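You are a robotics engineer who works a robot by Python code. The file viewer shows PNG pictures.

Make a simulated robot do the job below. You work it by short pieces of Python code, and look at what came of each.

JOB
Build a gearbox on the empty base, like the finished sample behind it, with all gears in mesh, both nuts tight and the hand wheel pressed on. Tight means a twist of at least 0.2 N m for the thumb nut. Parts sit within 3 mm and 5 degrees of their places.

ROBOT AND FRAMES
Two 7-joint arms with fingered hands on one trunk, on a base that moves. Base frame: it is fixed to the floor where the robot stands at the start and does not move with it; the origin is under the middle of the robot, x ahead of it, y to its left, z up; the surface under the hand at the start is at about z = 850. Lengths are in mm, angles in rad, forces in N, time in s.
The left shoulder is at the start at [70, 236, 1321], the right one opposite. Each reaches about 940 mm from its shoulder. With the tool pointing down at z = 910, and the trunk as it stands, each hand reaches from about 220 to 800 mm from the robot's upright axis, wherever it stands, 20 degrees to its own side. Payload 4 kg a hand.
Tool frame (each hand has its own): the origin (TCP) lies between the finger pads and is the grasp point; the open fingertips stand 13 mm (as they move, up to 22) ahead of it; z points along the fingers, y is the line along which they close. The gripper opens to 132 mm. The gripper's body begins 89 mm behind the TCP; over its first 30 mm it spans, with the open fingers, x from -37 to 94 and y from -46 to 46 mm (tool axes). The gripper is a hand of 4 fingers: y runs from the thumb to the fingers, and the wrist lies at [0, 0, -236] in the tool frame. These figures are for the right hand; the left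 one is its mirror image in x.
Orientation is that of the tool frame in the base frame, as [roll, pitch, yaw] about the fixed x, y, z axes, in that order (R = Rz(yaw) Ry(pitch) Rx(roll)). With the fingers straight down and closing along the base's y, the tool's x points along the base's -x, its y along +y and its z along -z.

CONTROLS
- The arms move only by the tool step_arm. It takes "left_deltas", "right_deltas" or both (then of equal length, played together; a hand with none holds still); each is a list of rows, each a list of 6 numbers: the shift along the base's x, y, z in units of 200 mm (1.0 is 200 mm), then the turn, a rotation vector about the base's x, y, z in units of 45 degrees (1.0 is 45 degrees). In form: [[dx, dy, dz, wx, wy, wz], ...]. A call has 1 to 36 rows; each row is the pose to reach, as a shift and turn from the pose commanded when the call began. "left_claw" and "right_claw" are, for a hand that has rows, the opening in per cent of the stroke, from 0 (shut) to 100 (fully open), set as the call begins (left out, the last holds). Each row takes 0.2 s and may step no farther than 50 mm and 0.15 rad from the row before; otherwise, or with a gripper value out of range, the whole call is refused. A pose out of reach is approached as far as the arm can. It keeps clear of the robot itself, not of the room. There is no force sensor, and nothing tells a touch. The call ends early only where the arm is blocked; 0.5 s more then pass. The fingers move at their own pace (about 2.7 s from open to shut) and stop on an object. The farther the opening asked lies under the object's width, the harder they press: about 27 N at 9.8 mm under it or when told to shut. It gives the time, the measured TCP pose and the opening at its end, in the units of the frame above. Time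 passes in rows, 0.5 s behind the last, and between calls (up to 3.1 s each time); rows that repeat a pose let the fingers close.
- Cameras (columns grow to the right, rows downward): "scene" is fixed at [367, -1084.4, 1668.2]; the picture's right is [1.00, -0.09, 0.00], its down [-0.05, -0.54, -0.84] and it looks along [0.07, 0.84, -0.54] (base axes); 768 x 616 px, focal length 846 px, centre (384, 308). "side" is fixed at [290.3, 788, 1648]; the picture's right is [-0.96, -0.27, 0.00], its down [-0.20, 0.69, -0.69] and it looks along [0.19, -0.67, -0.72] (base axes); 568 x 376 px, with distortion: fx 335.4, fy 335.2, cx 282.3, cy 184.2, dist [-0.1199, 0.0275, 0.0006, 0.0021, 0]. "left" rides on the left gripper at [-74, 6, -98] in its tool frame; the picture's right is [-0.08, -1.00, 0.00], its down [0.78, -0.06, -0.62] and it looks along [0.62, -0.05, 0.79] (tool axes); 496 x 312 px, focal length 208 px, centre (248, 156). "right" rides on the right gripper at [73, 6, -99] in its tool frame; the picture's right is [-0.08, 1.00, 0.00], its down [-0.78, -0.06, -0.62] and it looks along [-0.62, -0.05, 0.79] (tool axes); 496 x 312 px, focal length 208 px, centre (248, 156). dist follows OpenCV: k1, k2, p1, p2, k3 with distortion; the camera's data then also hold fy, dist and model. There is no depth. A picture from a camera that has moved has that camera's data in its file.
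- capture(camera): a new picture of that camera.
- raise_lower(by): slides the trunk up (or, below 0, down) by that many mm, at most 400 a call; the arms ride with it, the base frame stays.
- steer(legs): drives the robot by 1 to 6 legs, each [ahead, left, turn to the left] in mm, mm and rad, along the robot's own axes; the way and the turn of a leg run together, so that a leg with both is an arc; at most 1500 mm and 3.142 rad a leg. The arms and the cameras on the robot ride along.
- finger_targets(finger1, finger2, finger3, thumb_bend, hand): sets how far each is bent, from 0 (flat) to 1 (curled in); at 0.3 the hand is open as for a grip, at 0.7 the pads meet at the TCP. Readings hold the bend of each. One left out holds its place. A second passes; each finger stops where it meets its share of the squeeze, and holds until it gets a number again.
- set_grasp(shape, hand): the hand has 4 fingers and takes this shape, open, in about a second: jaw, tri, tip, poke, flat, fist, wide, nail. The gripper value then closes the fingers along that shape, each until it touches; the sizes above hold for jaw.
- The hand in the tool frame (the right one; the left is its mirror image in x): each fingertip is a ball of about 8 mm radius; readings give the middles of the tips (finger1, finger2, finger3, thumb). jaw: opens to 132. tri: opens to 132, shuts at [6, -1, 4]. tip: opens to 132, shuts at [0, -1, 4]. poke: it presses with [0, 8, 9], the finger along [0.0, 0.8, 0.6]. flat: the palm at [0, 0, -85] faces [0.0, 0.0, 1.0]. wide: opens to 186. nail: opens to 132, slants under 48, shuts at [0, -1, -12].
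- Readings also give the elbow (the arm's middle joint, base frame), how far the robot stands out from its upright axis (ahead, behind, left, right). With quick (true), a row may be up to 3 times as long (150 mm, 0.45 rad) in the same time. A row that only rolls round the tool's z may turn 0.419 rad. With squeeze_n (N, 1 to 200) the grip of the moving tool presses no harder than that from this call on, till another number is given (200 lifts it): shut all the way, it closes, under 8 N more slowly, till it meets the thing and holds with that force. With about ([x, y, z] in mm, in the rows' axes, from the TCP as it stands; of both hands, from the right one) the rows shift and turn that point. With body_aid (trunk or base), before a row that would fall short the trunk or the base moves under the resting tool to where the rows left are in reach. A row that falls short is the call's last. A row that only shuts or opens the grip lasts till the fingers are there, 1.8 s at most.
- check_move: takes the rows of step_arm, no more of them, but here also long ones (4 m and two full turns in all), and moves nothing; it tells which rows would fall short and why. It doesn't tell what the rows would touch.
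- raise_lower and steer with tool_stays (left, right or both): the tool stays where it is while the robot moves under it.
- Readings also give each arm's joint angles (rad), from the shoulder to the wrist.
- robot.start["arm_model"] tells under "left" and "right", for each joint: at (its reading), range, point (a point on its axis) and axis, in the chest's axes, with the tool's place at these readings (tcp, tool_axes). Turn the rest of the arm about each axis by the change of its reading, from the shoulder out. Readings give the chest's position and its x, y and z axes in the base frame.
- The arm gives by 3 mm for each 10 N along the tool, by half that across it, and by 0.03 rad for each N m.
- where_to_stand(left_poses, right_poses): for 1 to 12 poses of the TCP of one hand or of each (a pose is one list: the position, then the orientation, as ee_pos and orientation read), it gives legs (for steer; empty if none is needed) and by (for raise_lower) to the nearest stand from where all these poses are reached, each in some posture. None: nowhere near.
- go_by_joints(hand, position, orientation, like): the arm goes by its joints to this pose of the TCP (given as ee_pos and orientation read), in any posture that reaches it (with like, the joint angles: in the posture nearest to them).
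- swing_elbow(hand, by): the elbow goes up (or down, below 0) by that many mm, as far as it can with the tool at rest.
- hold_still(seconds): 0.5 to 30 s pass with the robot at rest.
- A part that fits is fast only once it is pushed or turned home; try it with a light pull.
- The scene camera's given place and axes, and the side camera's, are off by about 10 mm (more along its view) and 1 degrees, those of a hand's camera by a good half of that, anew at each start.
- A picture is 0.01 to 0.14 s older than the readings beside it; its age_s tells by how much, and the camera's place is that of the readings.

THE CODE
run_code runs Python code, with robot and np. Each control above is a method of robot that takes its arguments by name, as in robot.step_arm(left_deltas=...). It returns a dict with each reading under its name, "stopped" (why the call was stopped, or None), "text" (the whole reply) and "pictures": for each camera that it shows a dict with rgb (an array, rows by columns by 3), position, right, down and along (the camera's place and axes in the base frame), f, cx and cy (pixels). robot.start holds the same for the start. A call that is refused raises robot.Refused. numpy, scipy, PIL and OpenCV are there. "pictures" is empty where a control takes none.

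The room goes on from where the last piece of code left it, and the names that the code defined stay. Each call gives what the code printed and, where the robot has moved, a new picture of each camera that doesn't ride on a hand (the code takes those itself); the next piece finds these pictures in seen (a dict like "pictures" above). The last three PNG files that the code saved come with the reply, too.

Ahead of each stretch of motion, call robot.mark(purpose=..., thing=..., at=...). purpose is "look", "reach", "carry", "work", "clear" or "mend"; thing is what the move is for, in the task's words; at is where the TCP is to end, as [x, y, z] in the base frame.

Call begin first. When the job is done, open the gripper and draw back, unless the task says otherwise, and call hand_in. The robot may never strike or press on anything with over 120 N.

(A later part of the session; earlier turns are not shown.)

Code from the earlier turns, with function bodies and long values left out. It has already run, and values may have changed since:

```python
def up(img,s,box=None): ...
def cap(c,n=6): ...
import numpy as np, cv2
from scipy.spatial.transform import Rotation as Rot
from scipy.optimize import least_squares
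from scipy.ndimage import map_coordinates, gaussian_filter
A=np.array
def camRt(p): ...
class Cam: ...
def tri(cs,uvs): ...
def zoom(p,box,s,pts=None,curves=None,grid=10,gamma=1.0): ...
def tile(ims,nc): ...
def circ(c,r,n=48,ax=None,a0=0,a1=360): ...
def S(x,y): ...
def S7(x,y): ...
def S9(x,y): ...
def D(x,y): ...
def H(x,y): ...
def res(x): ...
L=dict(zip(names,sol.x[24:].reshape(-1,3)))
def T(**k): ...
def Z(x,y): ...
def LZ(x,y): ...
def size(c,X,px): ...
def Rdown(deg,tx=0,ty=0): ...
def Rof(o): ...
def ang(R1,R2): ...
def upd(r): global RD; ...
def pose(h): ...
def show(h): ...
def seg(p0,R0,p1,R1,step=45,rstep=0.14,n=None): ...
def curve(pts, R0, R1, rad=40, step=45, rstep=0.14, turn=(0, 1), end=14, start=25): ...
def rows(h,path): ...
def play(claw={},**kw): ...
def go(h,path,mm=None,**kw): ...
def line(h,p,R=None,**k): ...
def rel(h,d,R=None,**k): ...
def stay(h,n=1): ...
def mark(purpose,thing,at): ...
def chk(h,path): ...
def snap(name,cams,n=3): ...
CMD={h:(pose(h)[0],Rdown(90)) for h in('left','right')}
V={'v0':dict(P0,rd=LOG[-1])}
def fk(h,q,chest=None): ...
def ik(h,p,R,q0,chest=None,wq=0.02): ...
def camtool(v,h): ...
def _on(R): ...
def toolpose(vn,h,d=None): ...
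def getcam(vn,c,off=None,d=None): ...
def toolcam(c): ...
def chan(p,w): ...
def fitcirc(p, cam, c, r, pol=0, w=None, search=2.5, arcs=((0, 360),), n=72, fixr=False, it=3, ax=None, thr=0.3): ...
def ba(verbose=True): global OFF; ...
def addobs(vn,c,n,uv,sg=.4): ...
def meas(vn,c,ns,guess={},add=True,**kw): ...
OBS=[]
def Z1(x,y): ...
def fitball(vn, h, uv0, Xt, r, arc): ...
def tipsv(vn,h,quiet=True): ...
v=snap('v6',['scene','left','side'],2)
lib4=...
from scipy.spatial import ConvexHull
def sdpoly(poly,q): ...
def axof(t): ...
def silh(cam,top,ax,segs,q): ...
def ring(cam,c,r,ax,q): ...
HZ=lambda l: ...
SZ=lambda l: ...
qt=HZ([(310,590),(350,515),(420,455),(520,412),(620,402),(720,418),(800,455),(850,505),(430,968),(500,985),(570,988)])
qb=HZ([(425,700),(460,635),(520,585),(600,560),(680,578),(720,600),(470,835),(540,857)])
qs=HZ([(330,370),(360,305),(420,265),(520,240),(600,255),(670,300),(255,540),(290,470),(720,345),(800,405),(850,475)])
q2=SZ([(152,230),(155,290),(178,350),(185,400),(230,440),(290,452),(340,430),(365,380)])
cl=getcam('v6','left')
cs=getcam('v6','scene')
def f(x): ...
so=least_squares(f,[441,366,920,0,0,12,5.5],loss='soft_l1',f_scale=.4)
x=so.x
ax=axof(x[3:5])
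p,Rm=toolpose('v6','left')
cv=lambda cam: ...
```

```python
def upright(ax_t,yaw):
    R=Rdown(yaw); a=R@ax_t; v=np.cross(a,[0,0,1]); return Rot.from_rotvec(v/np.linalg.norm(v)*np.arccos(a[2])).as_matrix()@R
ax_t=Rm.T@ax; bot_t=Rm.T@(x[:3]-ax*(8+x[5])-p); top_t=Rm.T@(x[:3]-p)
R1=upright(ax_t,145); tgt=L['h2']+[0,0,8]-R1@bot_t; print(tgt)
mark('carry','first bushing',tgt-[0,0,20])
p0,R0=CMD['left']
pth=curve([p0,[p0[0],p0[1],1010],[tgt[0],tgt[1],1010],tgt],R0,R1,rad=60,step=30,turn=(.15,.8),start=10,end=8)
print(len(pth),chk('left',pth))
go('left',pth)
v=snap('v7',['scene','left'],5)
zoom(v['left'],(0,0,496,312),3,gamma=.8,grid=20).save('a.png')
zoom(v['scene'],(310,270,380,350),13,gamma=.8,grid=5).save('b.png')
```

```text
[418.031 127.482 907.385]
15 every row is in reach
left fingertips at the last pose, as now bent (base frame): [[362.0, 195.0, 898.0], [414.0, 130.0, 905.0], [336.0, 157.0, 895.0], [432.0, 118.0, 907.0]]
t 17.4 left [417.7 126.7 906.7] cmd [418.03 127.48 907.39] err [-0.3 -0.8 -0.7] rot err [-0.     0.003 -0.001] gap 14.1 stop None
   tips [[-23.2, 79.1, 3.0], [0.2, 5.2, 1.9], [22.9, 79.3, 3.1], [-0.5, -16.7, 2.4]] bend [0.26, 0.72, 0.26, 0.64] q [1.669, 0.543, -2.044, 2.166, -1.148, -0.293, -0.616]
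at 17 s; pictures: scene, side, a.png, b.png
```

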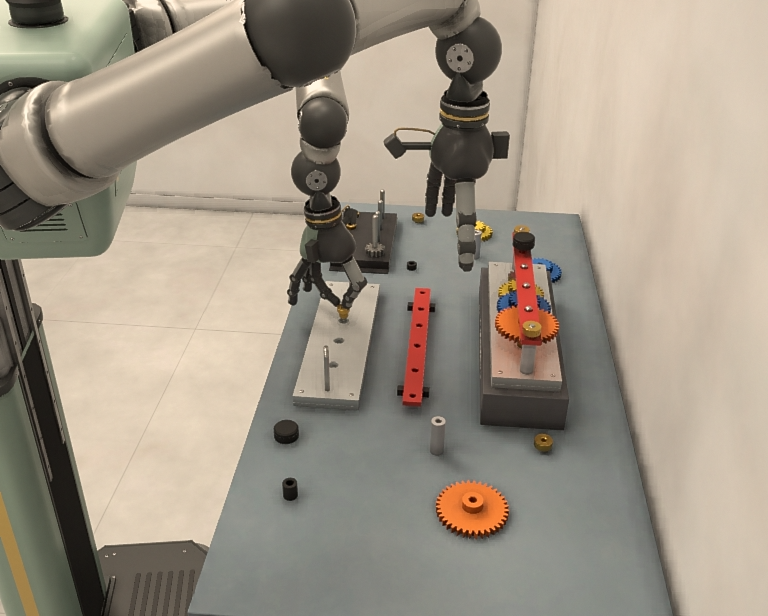

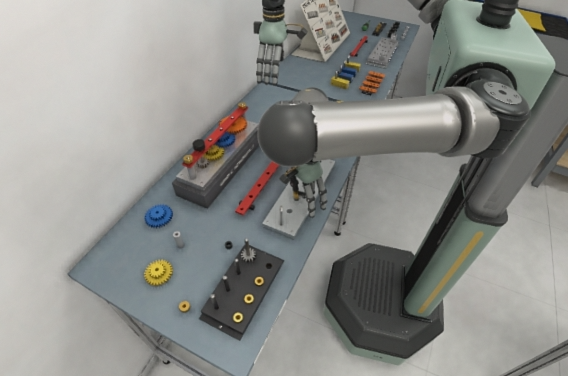

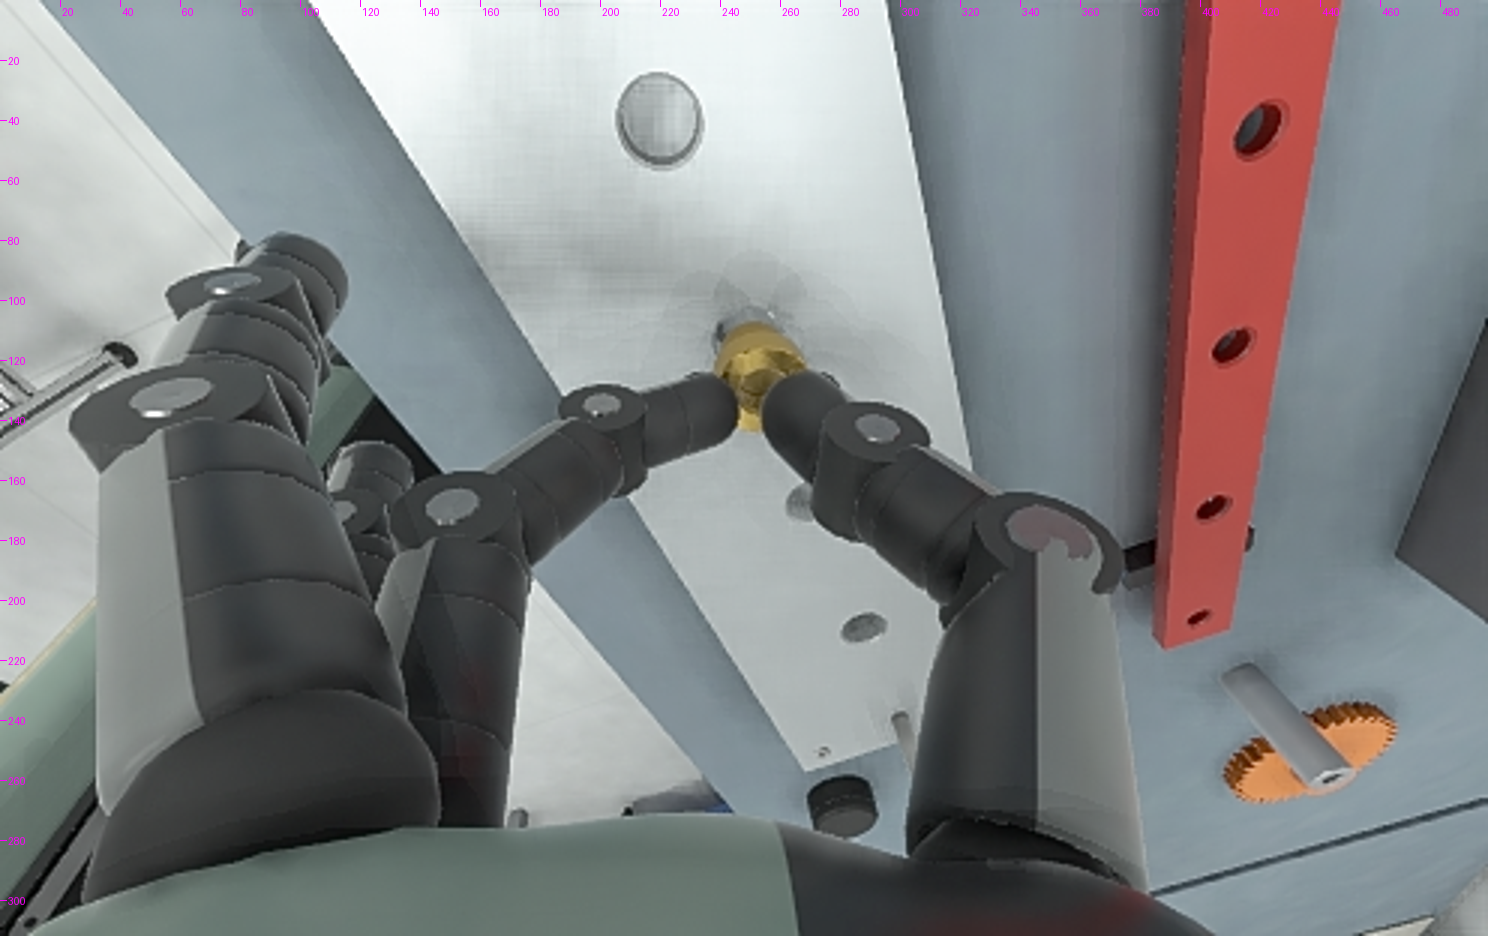

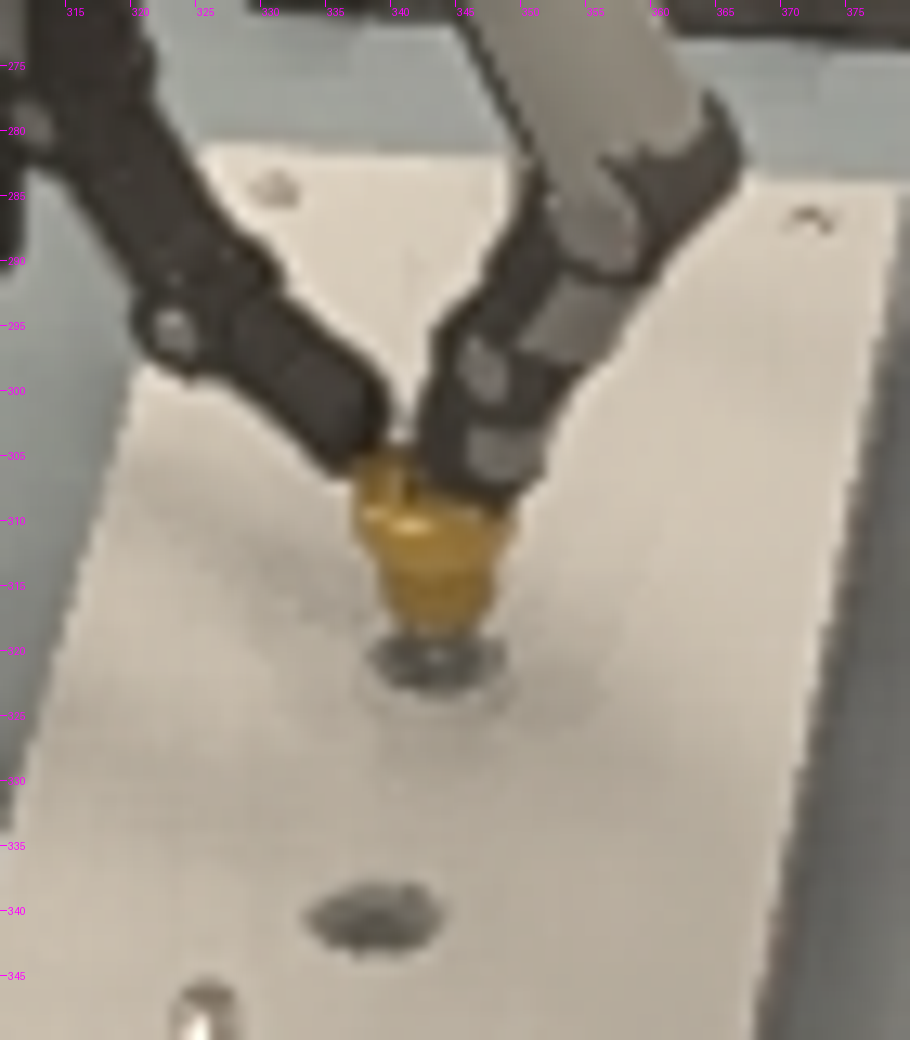

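```python
f1=meas('v7','left',['h1'],guess=dict(h1=H(660,120)),add=False,pol=None) if False else None
cl=getcam('v7','left')
f=fitcirc(V['v7']['left'],cl,cl.onz(H(660,120),870),9.1,1,None,search=.9); print(f['uv'],f['r'],f['mad'],f['c']-L['h1']); addobs('v7','left','h1',f['uv'],.2)
ff=meas('v7','left',['h4'],guess=dict(h4=H(864,627)))
for n,uv,r_ in [('r2',H(1261,128),6.4),('r3',H(1234,345),6.4),('r4',H(1214,507),6.4),('r5',H(1198,618),5.2)]:
    g=fitcirc(V['v7']['left'],cl,cl.onz(uv,870),r_,1,[1,0,0],search=.9); print(n,g['uv'],g['r'],g['mad'],g['c']-L[n]); ff[n]=g
addobs('v7','left','cNR',H(805,771),.5); addobs('v7','left','postR',H(1330,776),.5)
ims=[zoom(V['v7']['left'],(ff[n]['uv'][0]-16,ff[n]['uv'][1]-16,ff[n]['uv'][0]+16,ff[n]['uv'][1]+16),12,curves=[ff[n]['pts']]) for n in ff]+[zoom(V['v7']['left'],(200,20,240,60),9.6,curves=[f['pts']])]
tile(ims,3).save('a.png')
zoom(V['v7']['left'],(225,95,285,150),20,gamma=1,grid=5).save('b.png')
zoom(V['v7']['scene'],(330,298,356,328),36,gamma=1,grid=5).save('c.png')
```

```text
[219.822  40.017] 8.459413792345638 0.09842745338573433 [-0.137 -0.093  0.197]
v7 left h4 uv [287.8 209.3] d [-0.15  1.46] r 7.93 mad 0.2 62
r2 [420.69   43.655] 6.405972461585269 0.08273682285997896 [-1.369 -0.088  0.438]
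r3 [411.506 115.835] 6.46610437276915 0.10278933138977653 [-1.392  0.72   0.442]
r4 [404.935 169.559] 6.256013173505952 0.15860727787071216 [-1.035  1.769  0.448]
r5 [399.572 205.968] 4.248535948457702 0.11315073226965033 [-1.605  3.698  0.44 ]
at 17 s; pictures: a.png, b.png, c.png
```

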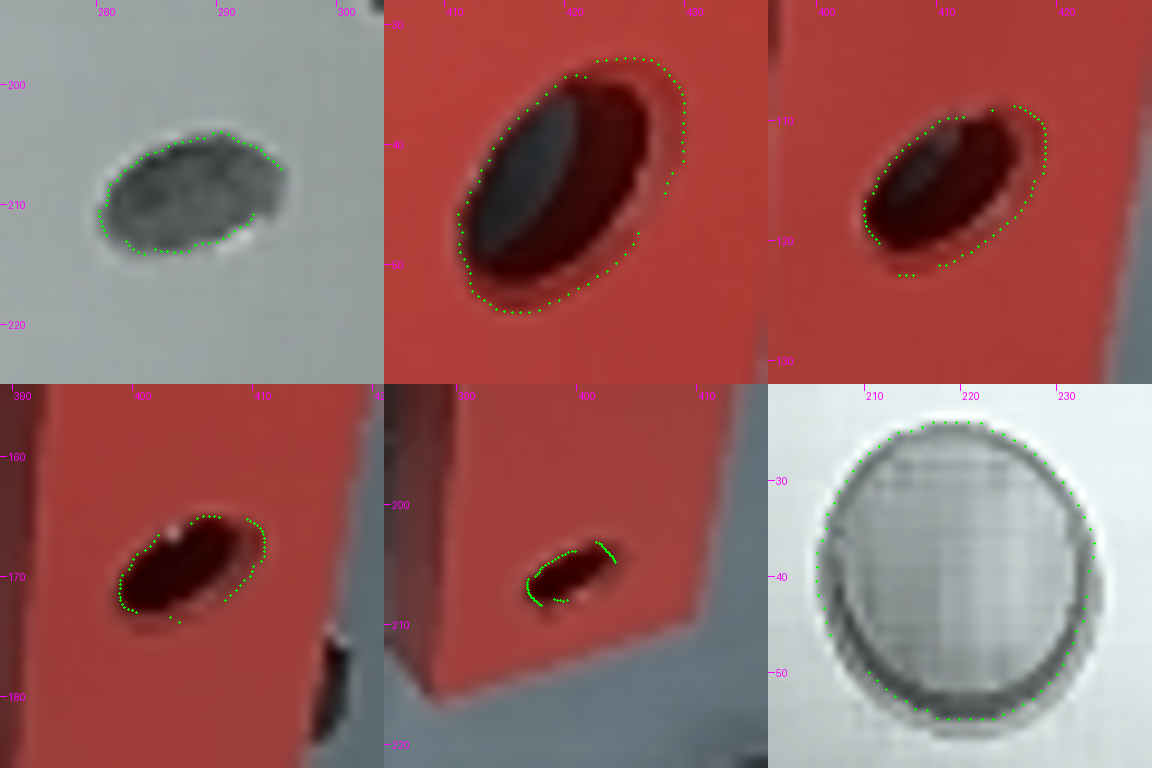

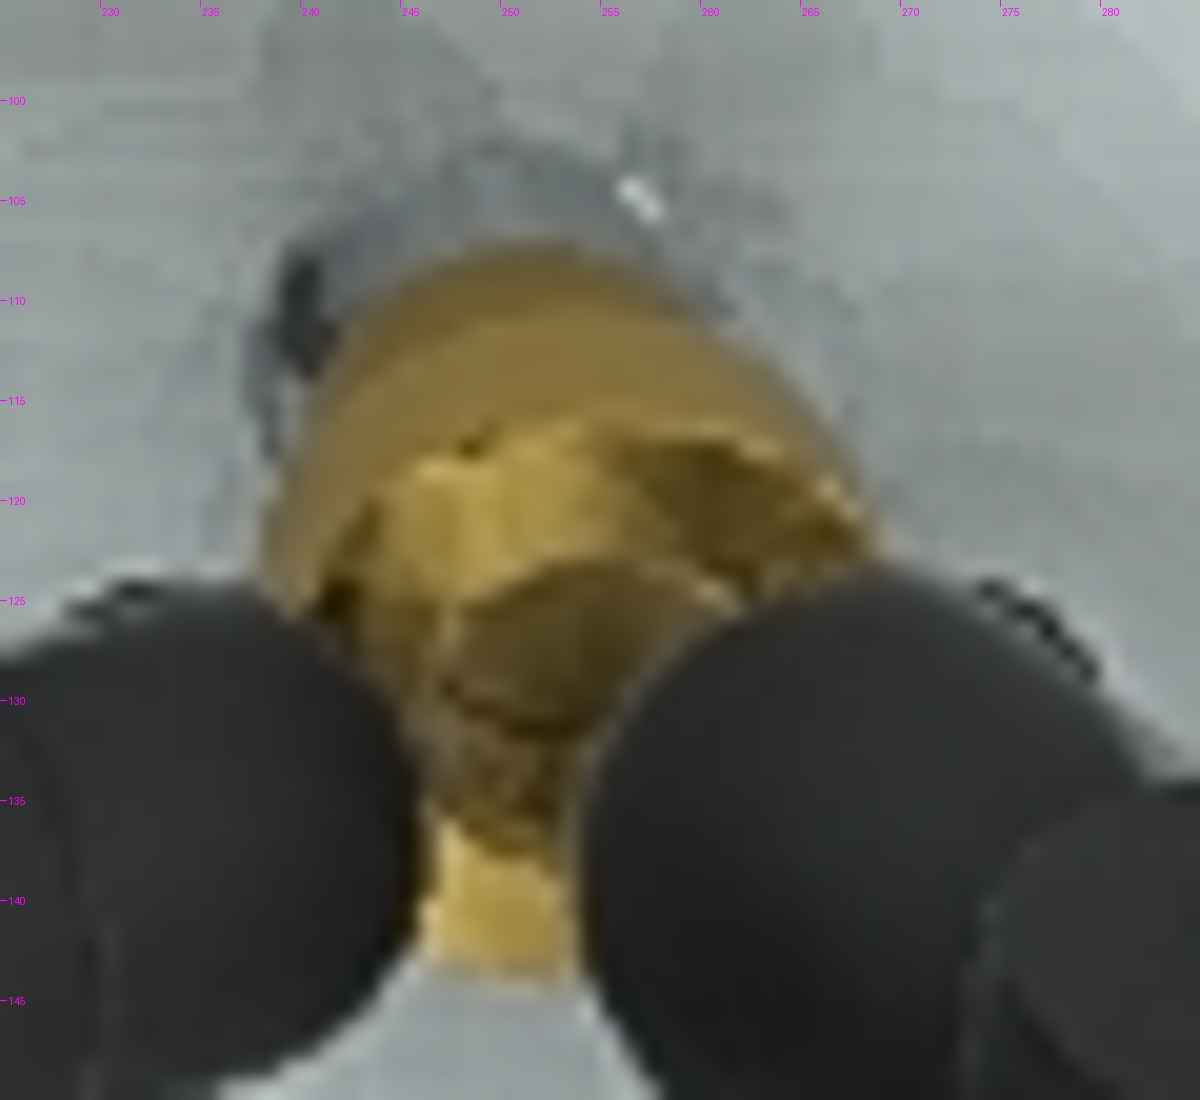

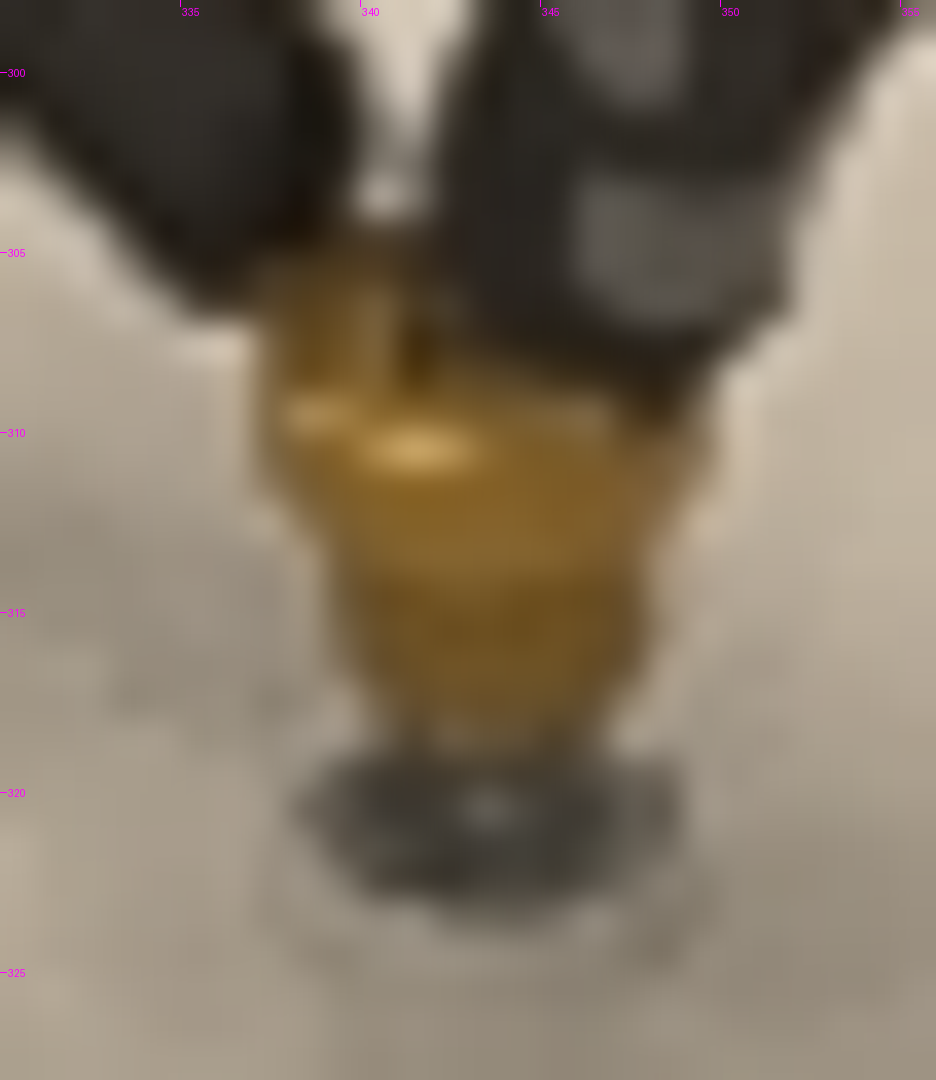

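```python
addobs('v7','left','h1',(220.05,40.35),.2)
for n in ['r2','r3','r4']: addobs('v7','left',n,ff[n]['uv'],.25)
addobs('v7','left','h4',(288.1,209.1),.3)
OBS[:]=[o for o in OBS if not (o[0]=='v2' and o[2]=='h3')]
_=meas('v0','scene',['h1','h2','h3'])
sd=ba(2)
for n in ['b2','b4','h1','h2','h3','h4']: print(n,L[n].round(2),sd[n].round(1))
SZ=lambda l:A(l)/36+[330,298]
q2=SZ([(256,350),(256,450),(325,560),(335,650),(380,720),(480,755),(590,725),(645,650),(655,560),(715,440)])
cl=getcam('v7','left'); cs=getcam('v7','scene')
def f(x):
    ax=axof(x[3:5]); sg=[(0,10.9,8,10.9),(8,8,7+x[5],8),(7+x[5],8,8+x[5],7)]
    return np.r_[ring(cl,x[:3],10.9,ax,qt),ring(cl,x[:3],x[6],ax,qb),silh(cl,x[:3],ax,sg,qs),silh(cs,x[:3],ax,sg,q2)]
so=least_squares(f,[427,123,898,0,0,12,5.5],loss='soft_l1',f_scale=.4); x=so.x; print(x,so.fun.round(1))
ax=axof(x[3:5]); bot=x[:3]-ax*(8+x[5]); print('bottom - hole',bot-L['h2'],'top - hole',x[:3]-L['h2'])
```

```text
v0 scene h1 uv [347.5 304.6] d [-0.14 -0.97] r 8.12 mad 0.2 72
v0 scene h2 uv [343.4 320.9] d [-0.37 -0.98] r 8.0 mad 0.3 68
v0 scene h3 uv [339.  340.7] d [-0.11 -0.94] r 8.35 mad 0.17 72
scene [ 7.38  0.52 -6.47] [ 0.001  0.011 -0.004] sd [3.4 1.9 2.9]
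side [-2.17 -2.63  9.14] [-0.007  0.009  0.004] sd [2.8 3.  2. ]
left [ 4.81  7.09 -7.07] [-0.005 -0.001  0.007] sd [0.5 0.5 0.7]
right [2.99 5.69 7.79] [-0.004  0.006  0.001] sd [0.6 0.6 0.6]
('v0', 'side') rms 0.26 bad [] d  
('v0', 'scene') rms 0.24 bad [] d  
('v0', 'left') rms 0.32 bad [] d [ 0.06 -0.16  0.13] [-1.6 -0.1  0.5]
('v0', 'right') rms 0.17 bad [] d [ 0.01 -0.01 -0.05] [ 0.1 -0.1  0.1]
('v1', 'left') rms 0.19 bad [] d [-0.73  0.19 -0.12] [ 1.9  0.8 -0.5]
('v2', 'left') rms 0.32 bad [] d [-0.14  0.19 -0.13] [ 0.3  0.1 -1. ]
('v3', 'left') rms 0.19 bad [] d [ 0.58 -0.33 -0.11] [-0.  -0.1  0.1]
('v7', 'left') rms 0.44 bad [] d [0.07 0.09 0.32] [-0.9 -0.2  0.6]
b2 [450.93 417.05 877.42] [0.6 0.4 0.9]
b4 [470.03 519.35 877.41] [0.8 0.6 0.9]
h1 [436.54 174.3  869.21] [0.5 0.4 0.9]
h2 [426.67 122.52 869.21] [0.6 0.6 0.9]
h3 [415.83  63.63 869.22] [0.6 0.6 0.9]
h4 [403.72  -2.37 869.23] [0.6 0.7 0.9]
[426.945 122.825 898.832  -0.001   0.004  13.333   5.572] [-0.6  0.1  0.3  0.3  0.2  0.1  0.1 -0.2 -0.  -0.2 -0.4  0.1 -0.2 -0.2 -0.  -0.1  0.1  0.5  0.  -0.6  0.2  0.1  0.1  0.  -0.1 -0.1 -0.3 -0.5 -0.4 -0.2 -0.1 -0.  -0.2
 -0.4 -0.2  0.1 -0.1 -0.4 -0.  -0. ]
bottom - hole [0.307 0.227 8.286] top - hole [ 0.275  0.31  29.619]
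at 17 s; pictures: none, as the robot has not moved
```

```python
p0,R=CMD['left']; d=A([-.3,-.22,0])
go('left',[(p0+d+[0,0,-z],R) for z in (4,7.5,10,13,17,20,22.5)])
v=snap('v8',['scene','left'],4)
tile([zoom(v['left'],(215,90,295,160),9,grid=5),zoom(v['scene'],(325,298,362,332),18,grid=5)],2).save('a.png')
```

```text
t 19.1 left [417.  128.5 887.7] cmd [417.73 127.26 884.89] err [-0.7  1.2  2.8] rot err [-0.001  0.002 -0.001] gap 14.7 stop None
   tips [[-23.2, 79.1, 3.0], [0.1, 4.2, 2.6], [22.9, 79.3, 3.1], [-0.5, -16.7, 2.4]] bend [0.26, 0.72, 0.26, 0.64] q [1.621, 0.538, -2.065, 2.131, -1.117, -0.337, -0.651]
at 19 s; pictures: scene, side, a.png
```

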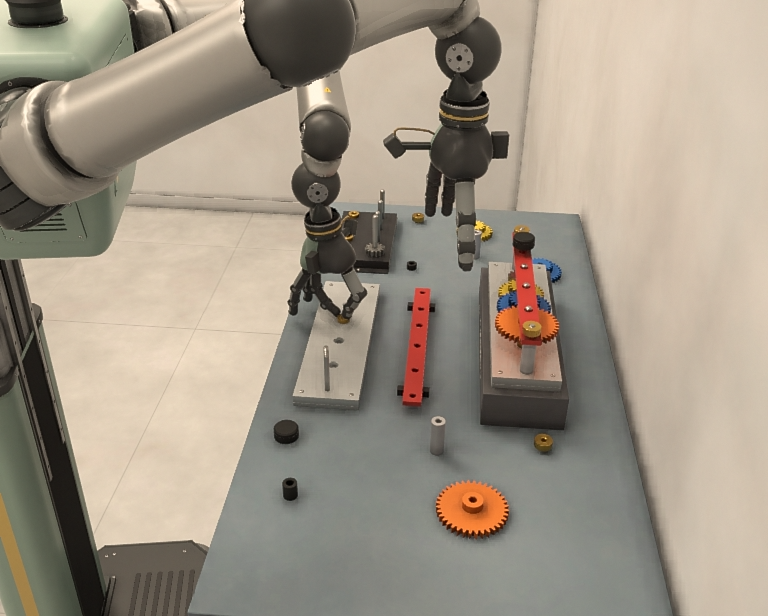

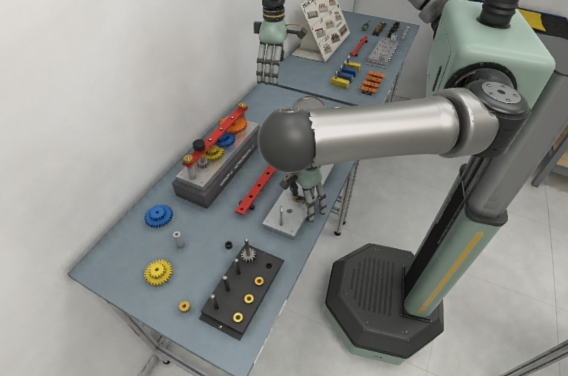

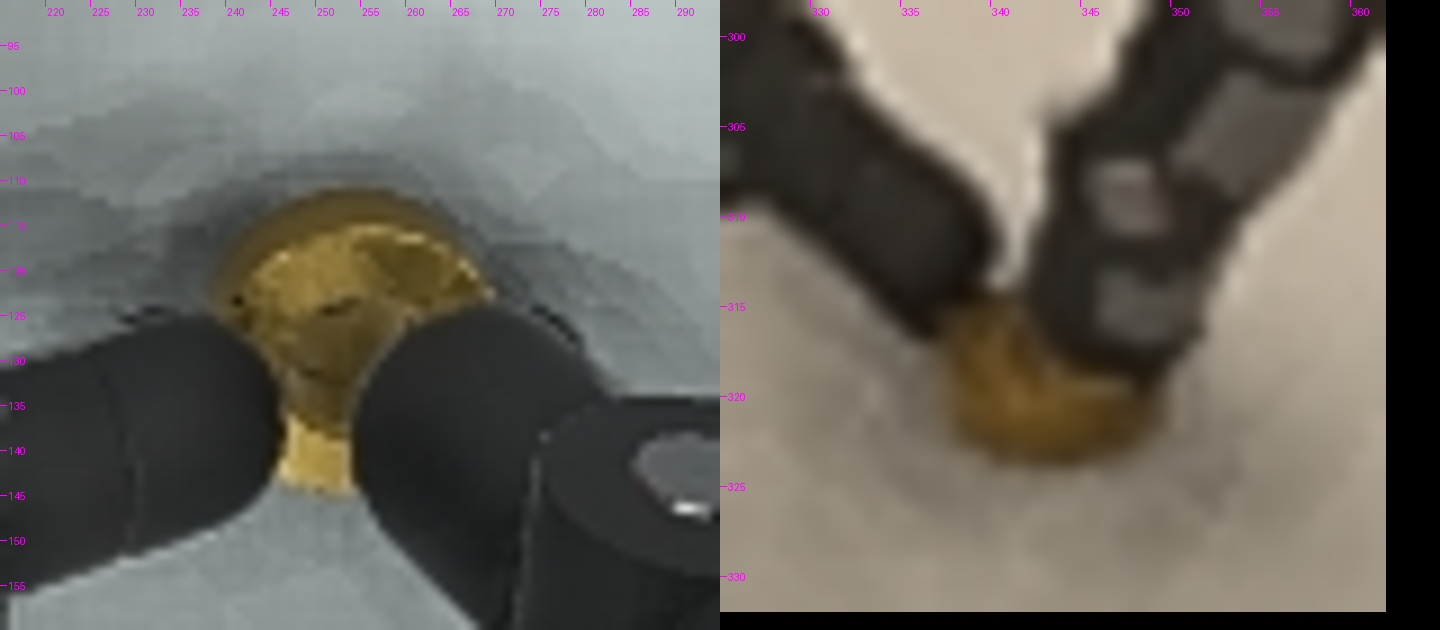

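```python
mark('work','first bushing',CMD['left'][0])
p0,R=CMD['left']
go('left',[(p0+[0,0,-z],R) for z in (2.5,5,6.5)])
v=snap('v9',['scene','left'],4)
def shift(vn0,vn1,c,box):
    a=V[vn0][c]['f32'][box[1]:box[3],box[0]:box[2]].mean(2); B=V[vn1][c]['f32'].mean(2); yy,xx=np.mgrid[box[1]:box[3],box[0]:box[2]]
    so=least_squares(lambda x:(map_coordinates(B,[yy+x[1],xx+x[0]],order=3)*x[2]+x[3]-a).ravel(),[0,0,1,0],diff_step=None); return so.x[:2]
print(shift('v8','v9','scene',(336,320,350,326)))
tile([zoom(v['left'],(215,90,295,160),9,grid=5),zoom(v['scene'],(325,298,362,332),18,grid=5,curves=[getcam('v9','scene').proj(circ(L['h2'],10.9))])],2).save('a.png')
```

```text
t 19.7 left [417.5 127.1 886.1] cmd [417.73 127.26 878.39] err [-0.2 -0.2  7.7] rot err [-0.006 -0.006 -0.   ] gap 16.2 stop None
   tips [[-23.2, 79.1, 3.0], [-0.1, 3.6, 0.8], [22.9, 79.3, 3.1], [-0.5, -16.7, 2.4]] bend [0.26, 0.72, 0.26, 0.63] q [1.618, 0.539, -2.066, 2.129, -1.114, -0.346, -0.654]
[0.005 0.005]
at 20 s; pictures: scene, side, a.png
```

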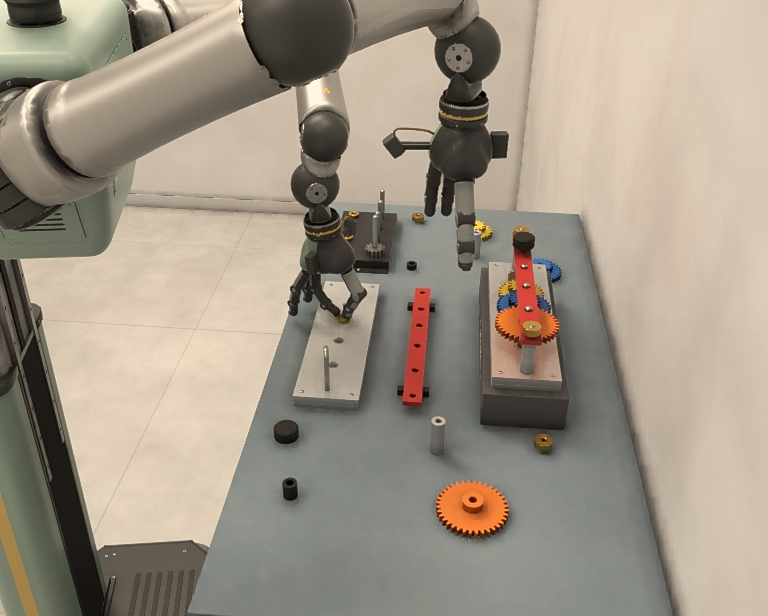

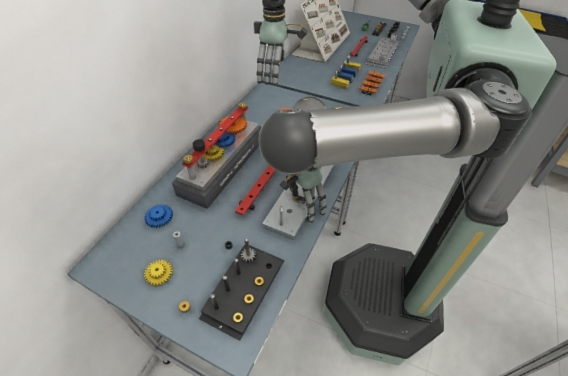

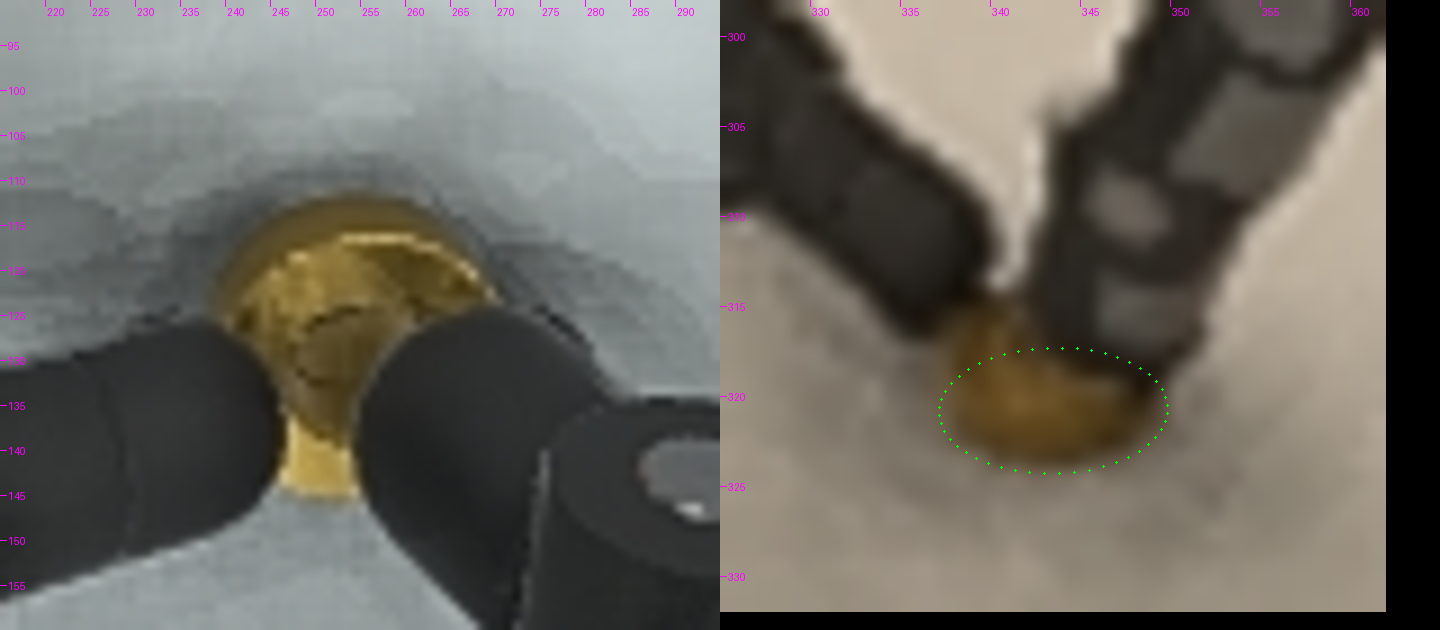

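```python
mark('clear','first bushing',[420,140,930])
p0,R=CMD['left']
go('left',[(p0+[0,0,7],R),(p0+[0,0,9],R),(p0+[0,0,12],R)]+seg(p0+[0,0,12],R,[420,127,935],Rdown(140),n=3),mm=34)
v=snap('v10',['scene','left'],4)
cl=getcam('v10','left'); cs=getcam('v10','scene')
f=fitcirc(v['left'],cl,L['h2']+[0,0,8.2],10.8,-1,[.5,.5,-1],search=2); print(f['c']-L['h2'],f['r'],f['mad'])
f2=fitcirc(v['left'],cl,L['h1'],9.1,0,None,search=1)
tile([zoom(v['left'],(200,20,300,130),7,curves=[cl.proj(circ(L['h2']+[0,0,8.2],10.8)),cl.proj(circ(L['h1'],9.1))]),zoom(v['scene'],(325,298,362,332),18,grid=5,curves=[cs.proj(circ(L['h2']+[0,0,8.2],10.8,24))])],2).save('a.png')
```

```text
t 21.5 left [419.8 127.5 935.2] cmd [420. 127. 935.] err [-0.2  0.5  0.2] rot err [-0.001 -0.001 -0.001] gap 34.5 stop None
   tips [[-24.3, 101.0, -10.0], [-0.4, 24.8, 5.3], [23.2, 99.1, -8.7], [0.0, -27.5, 3.9]] bend [0.02, 0.6, 0.04, 0.59] q [1.719, 0.538, -1.988, 2.098, -1.211, -0.061, -0.747]
[0.361 0.102 8.2  ] 10.952540711650661 0.061122434407407944
at 22 s; pictures: scene, side, a.png
```

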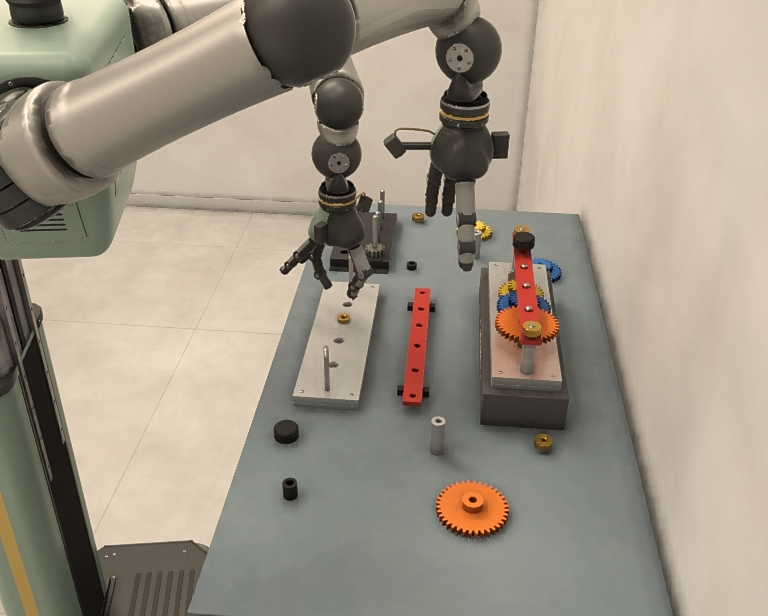

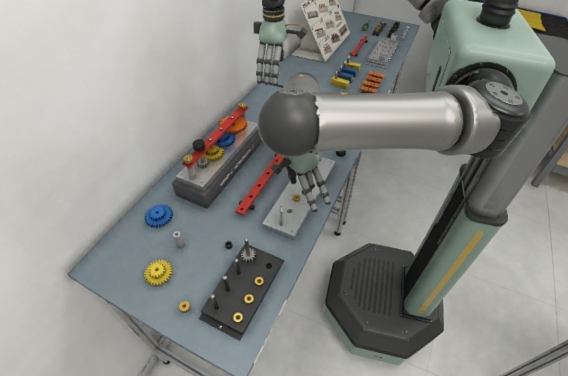

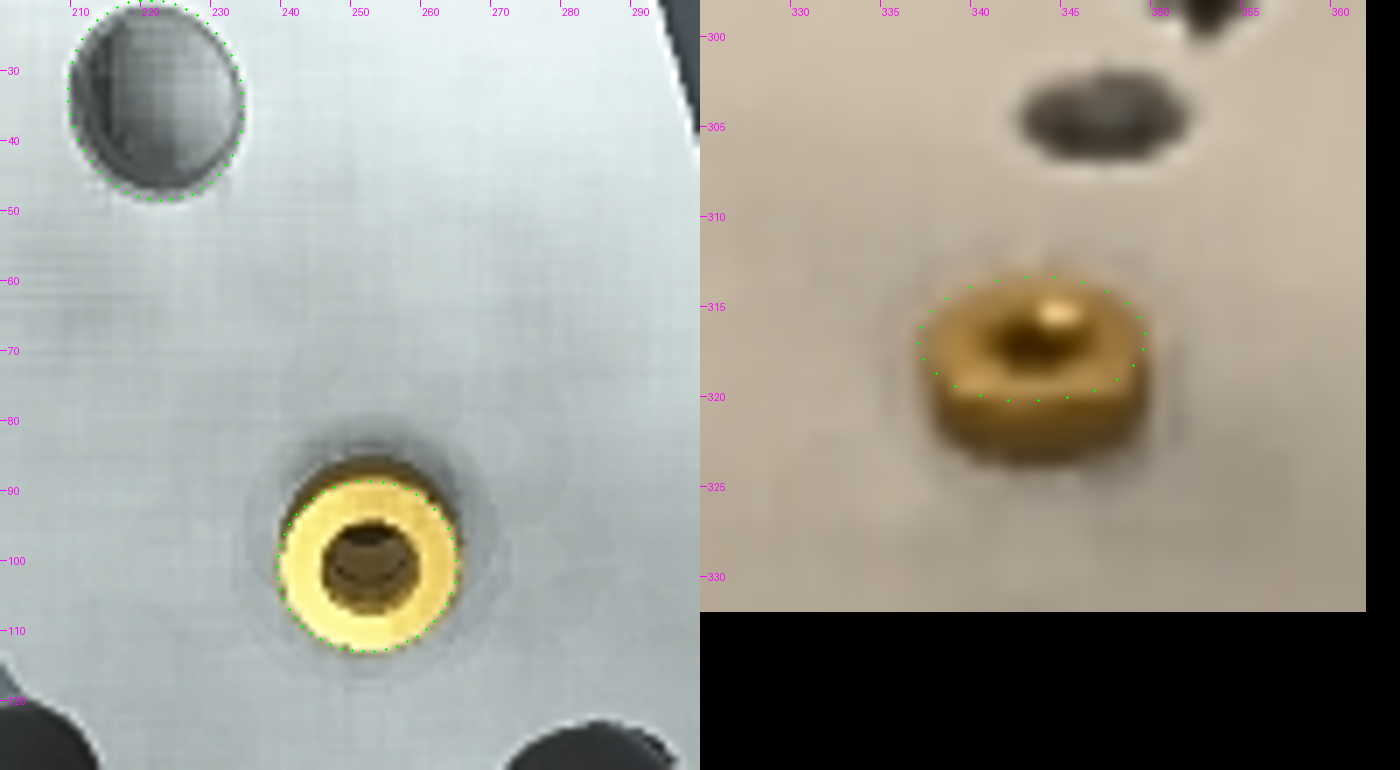

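```python
mark('reach','second bushing',L['b2'])
r=robot.set_grasp(shape='nail',hand='left'); upd(r); show('left')
p0,R0=CMD['left']; R1=Rdown(110); g=L['b2']-R1@A([0,-2,0]); g[2]=905
pth=curve([p0,[p0[0],p0[1],1005],[g[0],g[1],1005],g],R0,R1,rad=60,step=40,turn=(.1,.75),start=18,end=10)
print(len(pth)); go('left',pth,mm=33)
v=snap('v11',['scene','left'],3)
zoom(v['left'],(100,40,400,240),4.5,gamma=.7,pts=toolcam('left').proj(A(RD['left_fingertips']))).save('a.png')
zoom(v['scene'],(300,150,410,265),9,gamma=.7).save('b.png')
```

```text
t 22.4 left [419.8 127.3 934.9] cmd [420. 127. 935.] err [-0.2  0.3 -0.1] rot err [-0.001 -0.001 -0.001] gap 130.5 stop None
   tips [[-22.2, 100.9, -12.7], [0.1, 72.7, 4.6], [22.6, 100.2, -8.5], [0.2, -71.2, 5.2]] bend [0.01, 0.31, 0.03, 0.33] q [1.719, 0.538, -1.988, 2.098, -1.211, -0.061, -0.745]
12
t 26.0 left [449.7 418.5 905.5] cmd [450.24 418.93 905.  ] err [-0.5 -0.4  0.5] rot err [ 0.001 -0.002  0.004] gap 32.5 stop None
   tips [[-23.4, 101.7, -11.1], [-0.1, 24.8, -11.0], [22.6, 101.5, -9.9], [-0.1, -26.9, -12.2]] bend [0.01, 0.65, 0.02, 0.5] q [1.803, 1.189, -2.197, 1.855, -1.148, -0.035, -2.155]
at 26 s; pictures: scene, side, a.png, b.png
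```

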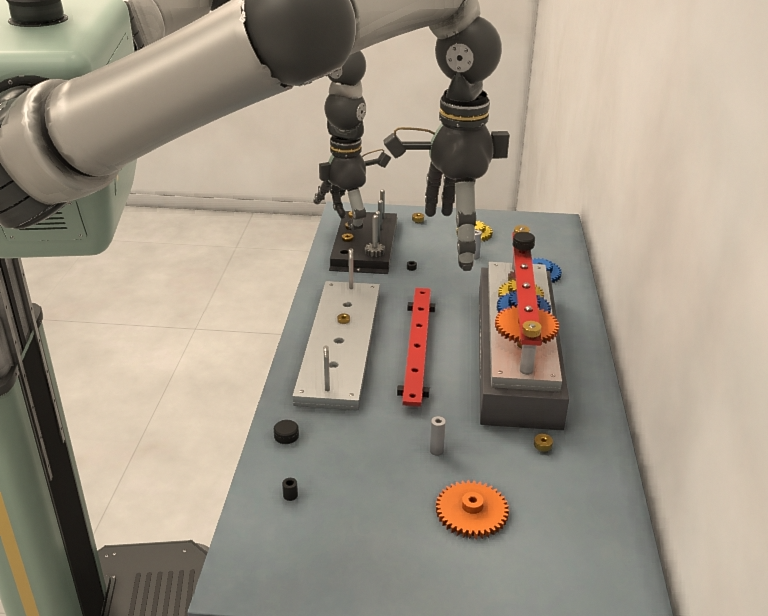

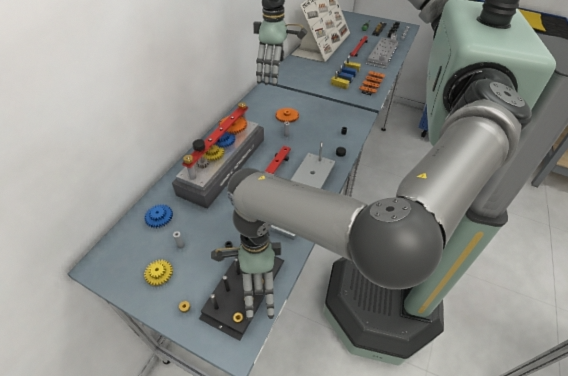

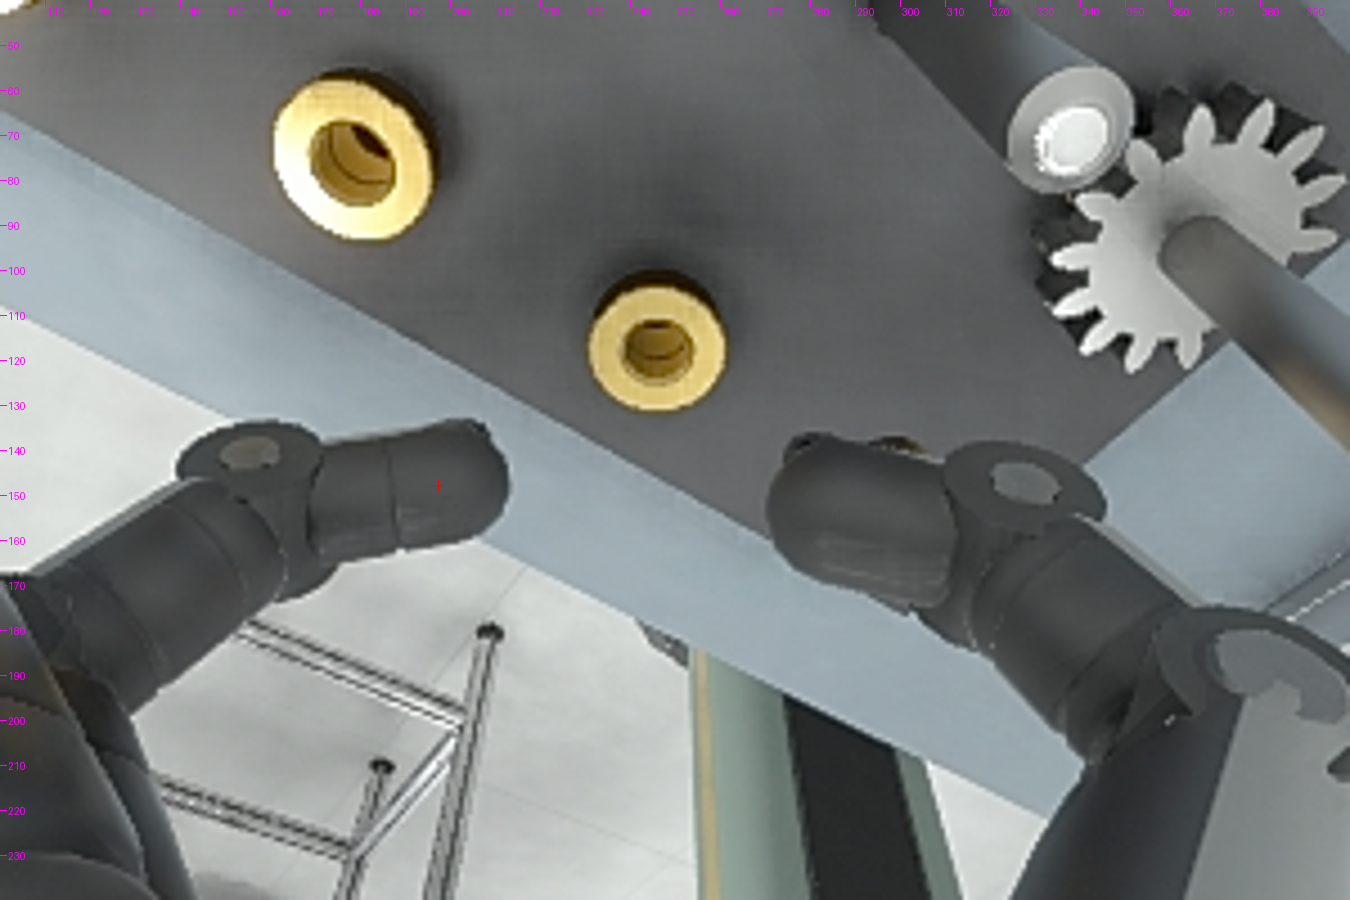

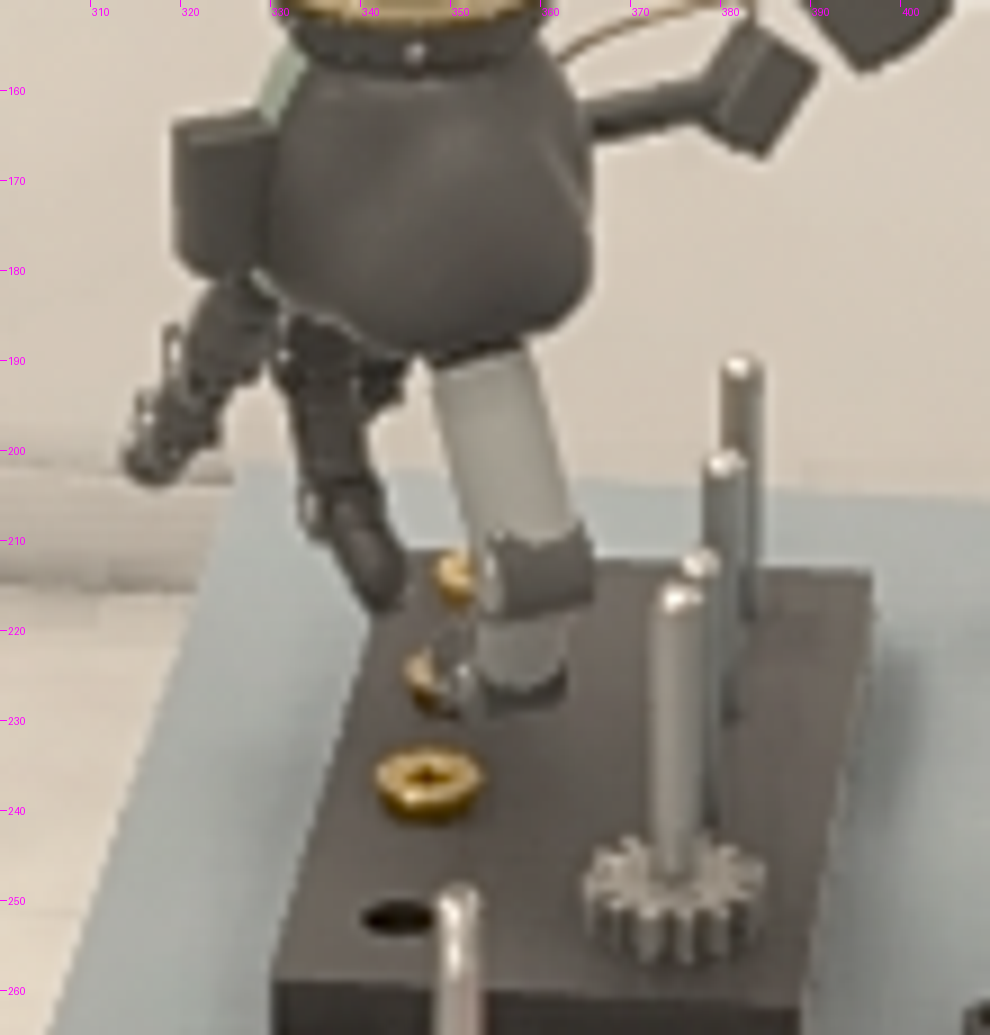

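```python
f=meas('v11','left',['b2','b3'])
addobs('v11','left','s2',(100+1073/4.5,40+139/4.5),.4)
p,Rm=toolpose('v11','left'); bt=Rm.T@(f['b2']['c']-p); print(bt)
p0,R=CMD['left']; g=p0+(f['b2']['c']-p)-R@A([0,-.5,0]); g[2]=871.8; print(g)
go('left',curve([p0,g+[0,0,15],g],R,R,rad=12,step=12,end=4,start=10))
v=snap('v12',['left'],2); f=meas('v12','left',['b2'],add=False); p,Rm=toolpose('v12','left'); print(Rm.T@(f['b2']['c']-p))
zoom(v['left'],(170,90,330,200),7,gamma=.6).save('a.png')
```

```text
v11 left b2 uv [246.  118.2] d [ 0.12 -1.34] r 10.95 mad 0.08 72
v11 left b3 uv [178.4  76.5] d [-0.01 -1.13] r 10.96 mad 0.11 72
[-0.243 -3.095 28.08 ]
[451.417 416.613 871.8  ]
t 27.2 left [451.3 417.5 872.1] cmd [451.42 416.61 871.8 ] err [-0.1  0.9  0.3] rot err [0.    0.001 0.002] gap 32.5 stop None
   tips [[-23.4, 101.7, -11.1], [-0.1, 24.8, -11.0], [22.6, 101.5, -9.9], [-0.1, -26.9, -12.2]] bend [0.01, 0.65, 0.02, 0.5] q [1.665, 1.162, -2.135, 1.798, -1.096, -0.068, -2.182]
v12 left b2 uv [242.  145.8] d [-0.05 -0.59] r 10.95 mad 0.1 72
[ 0.756 -0.827 -5.319]
at 27 s; pictures: scene, side, a.png
```

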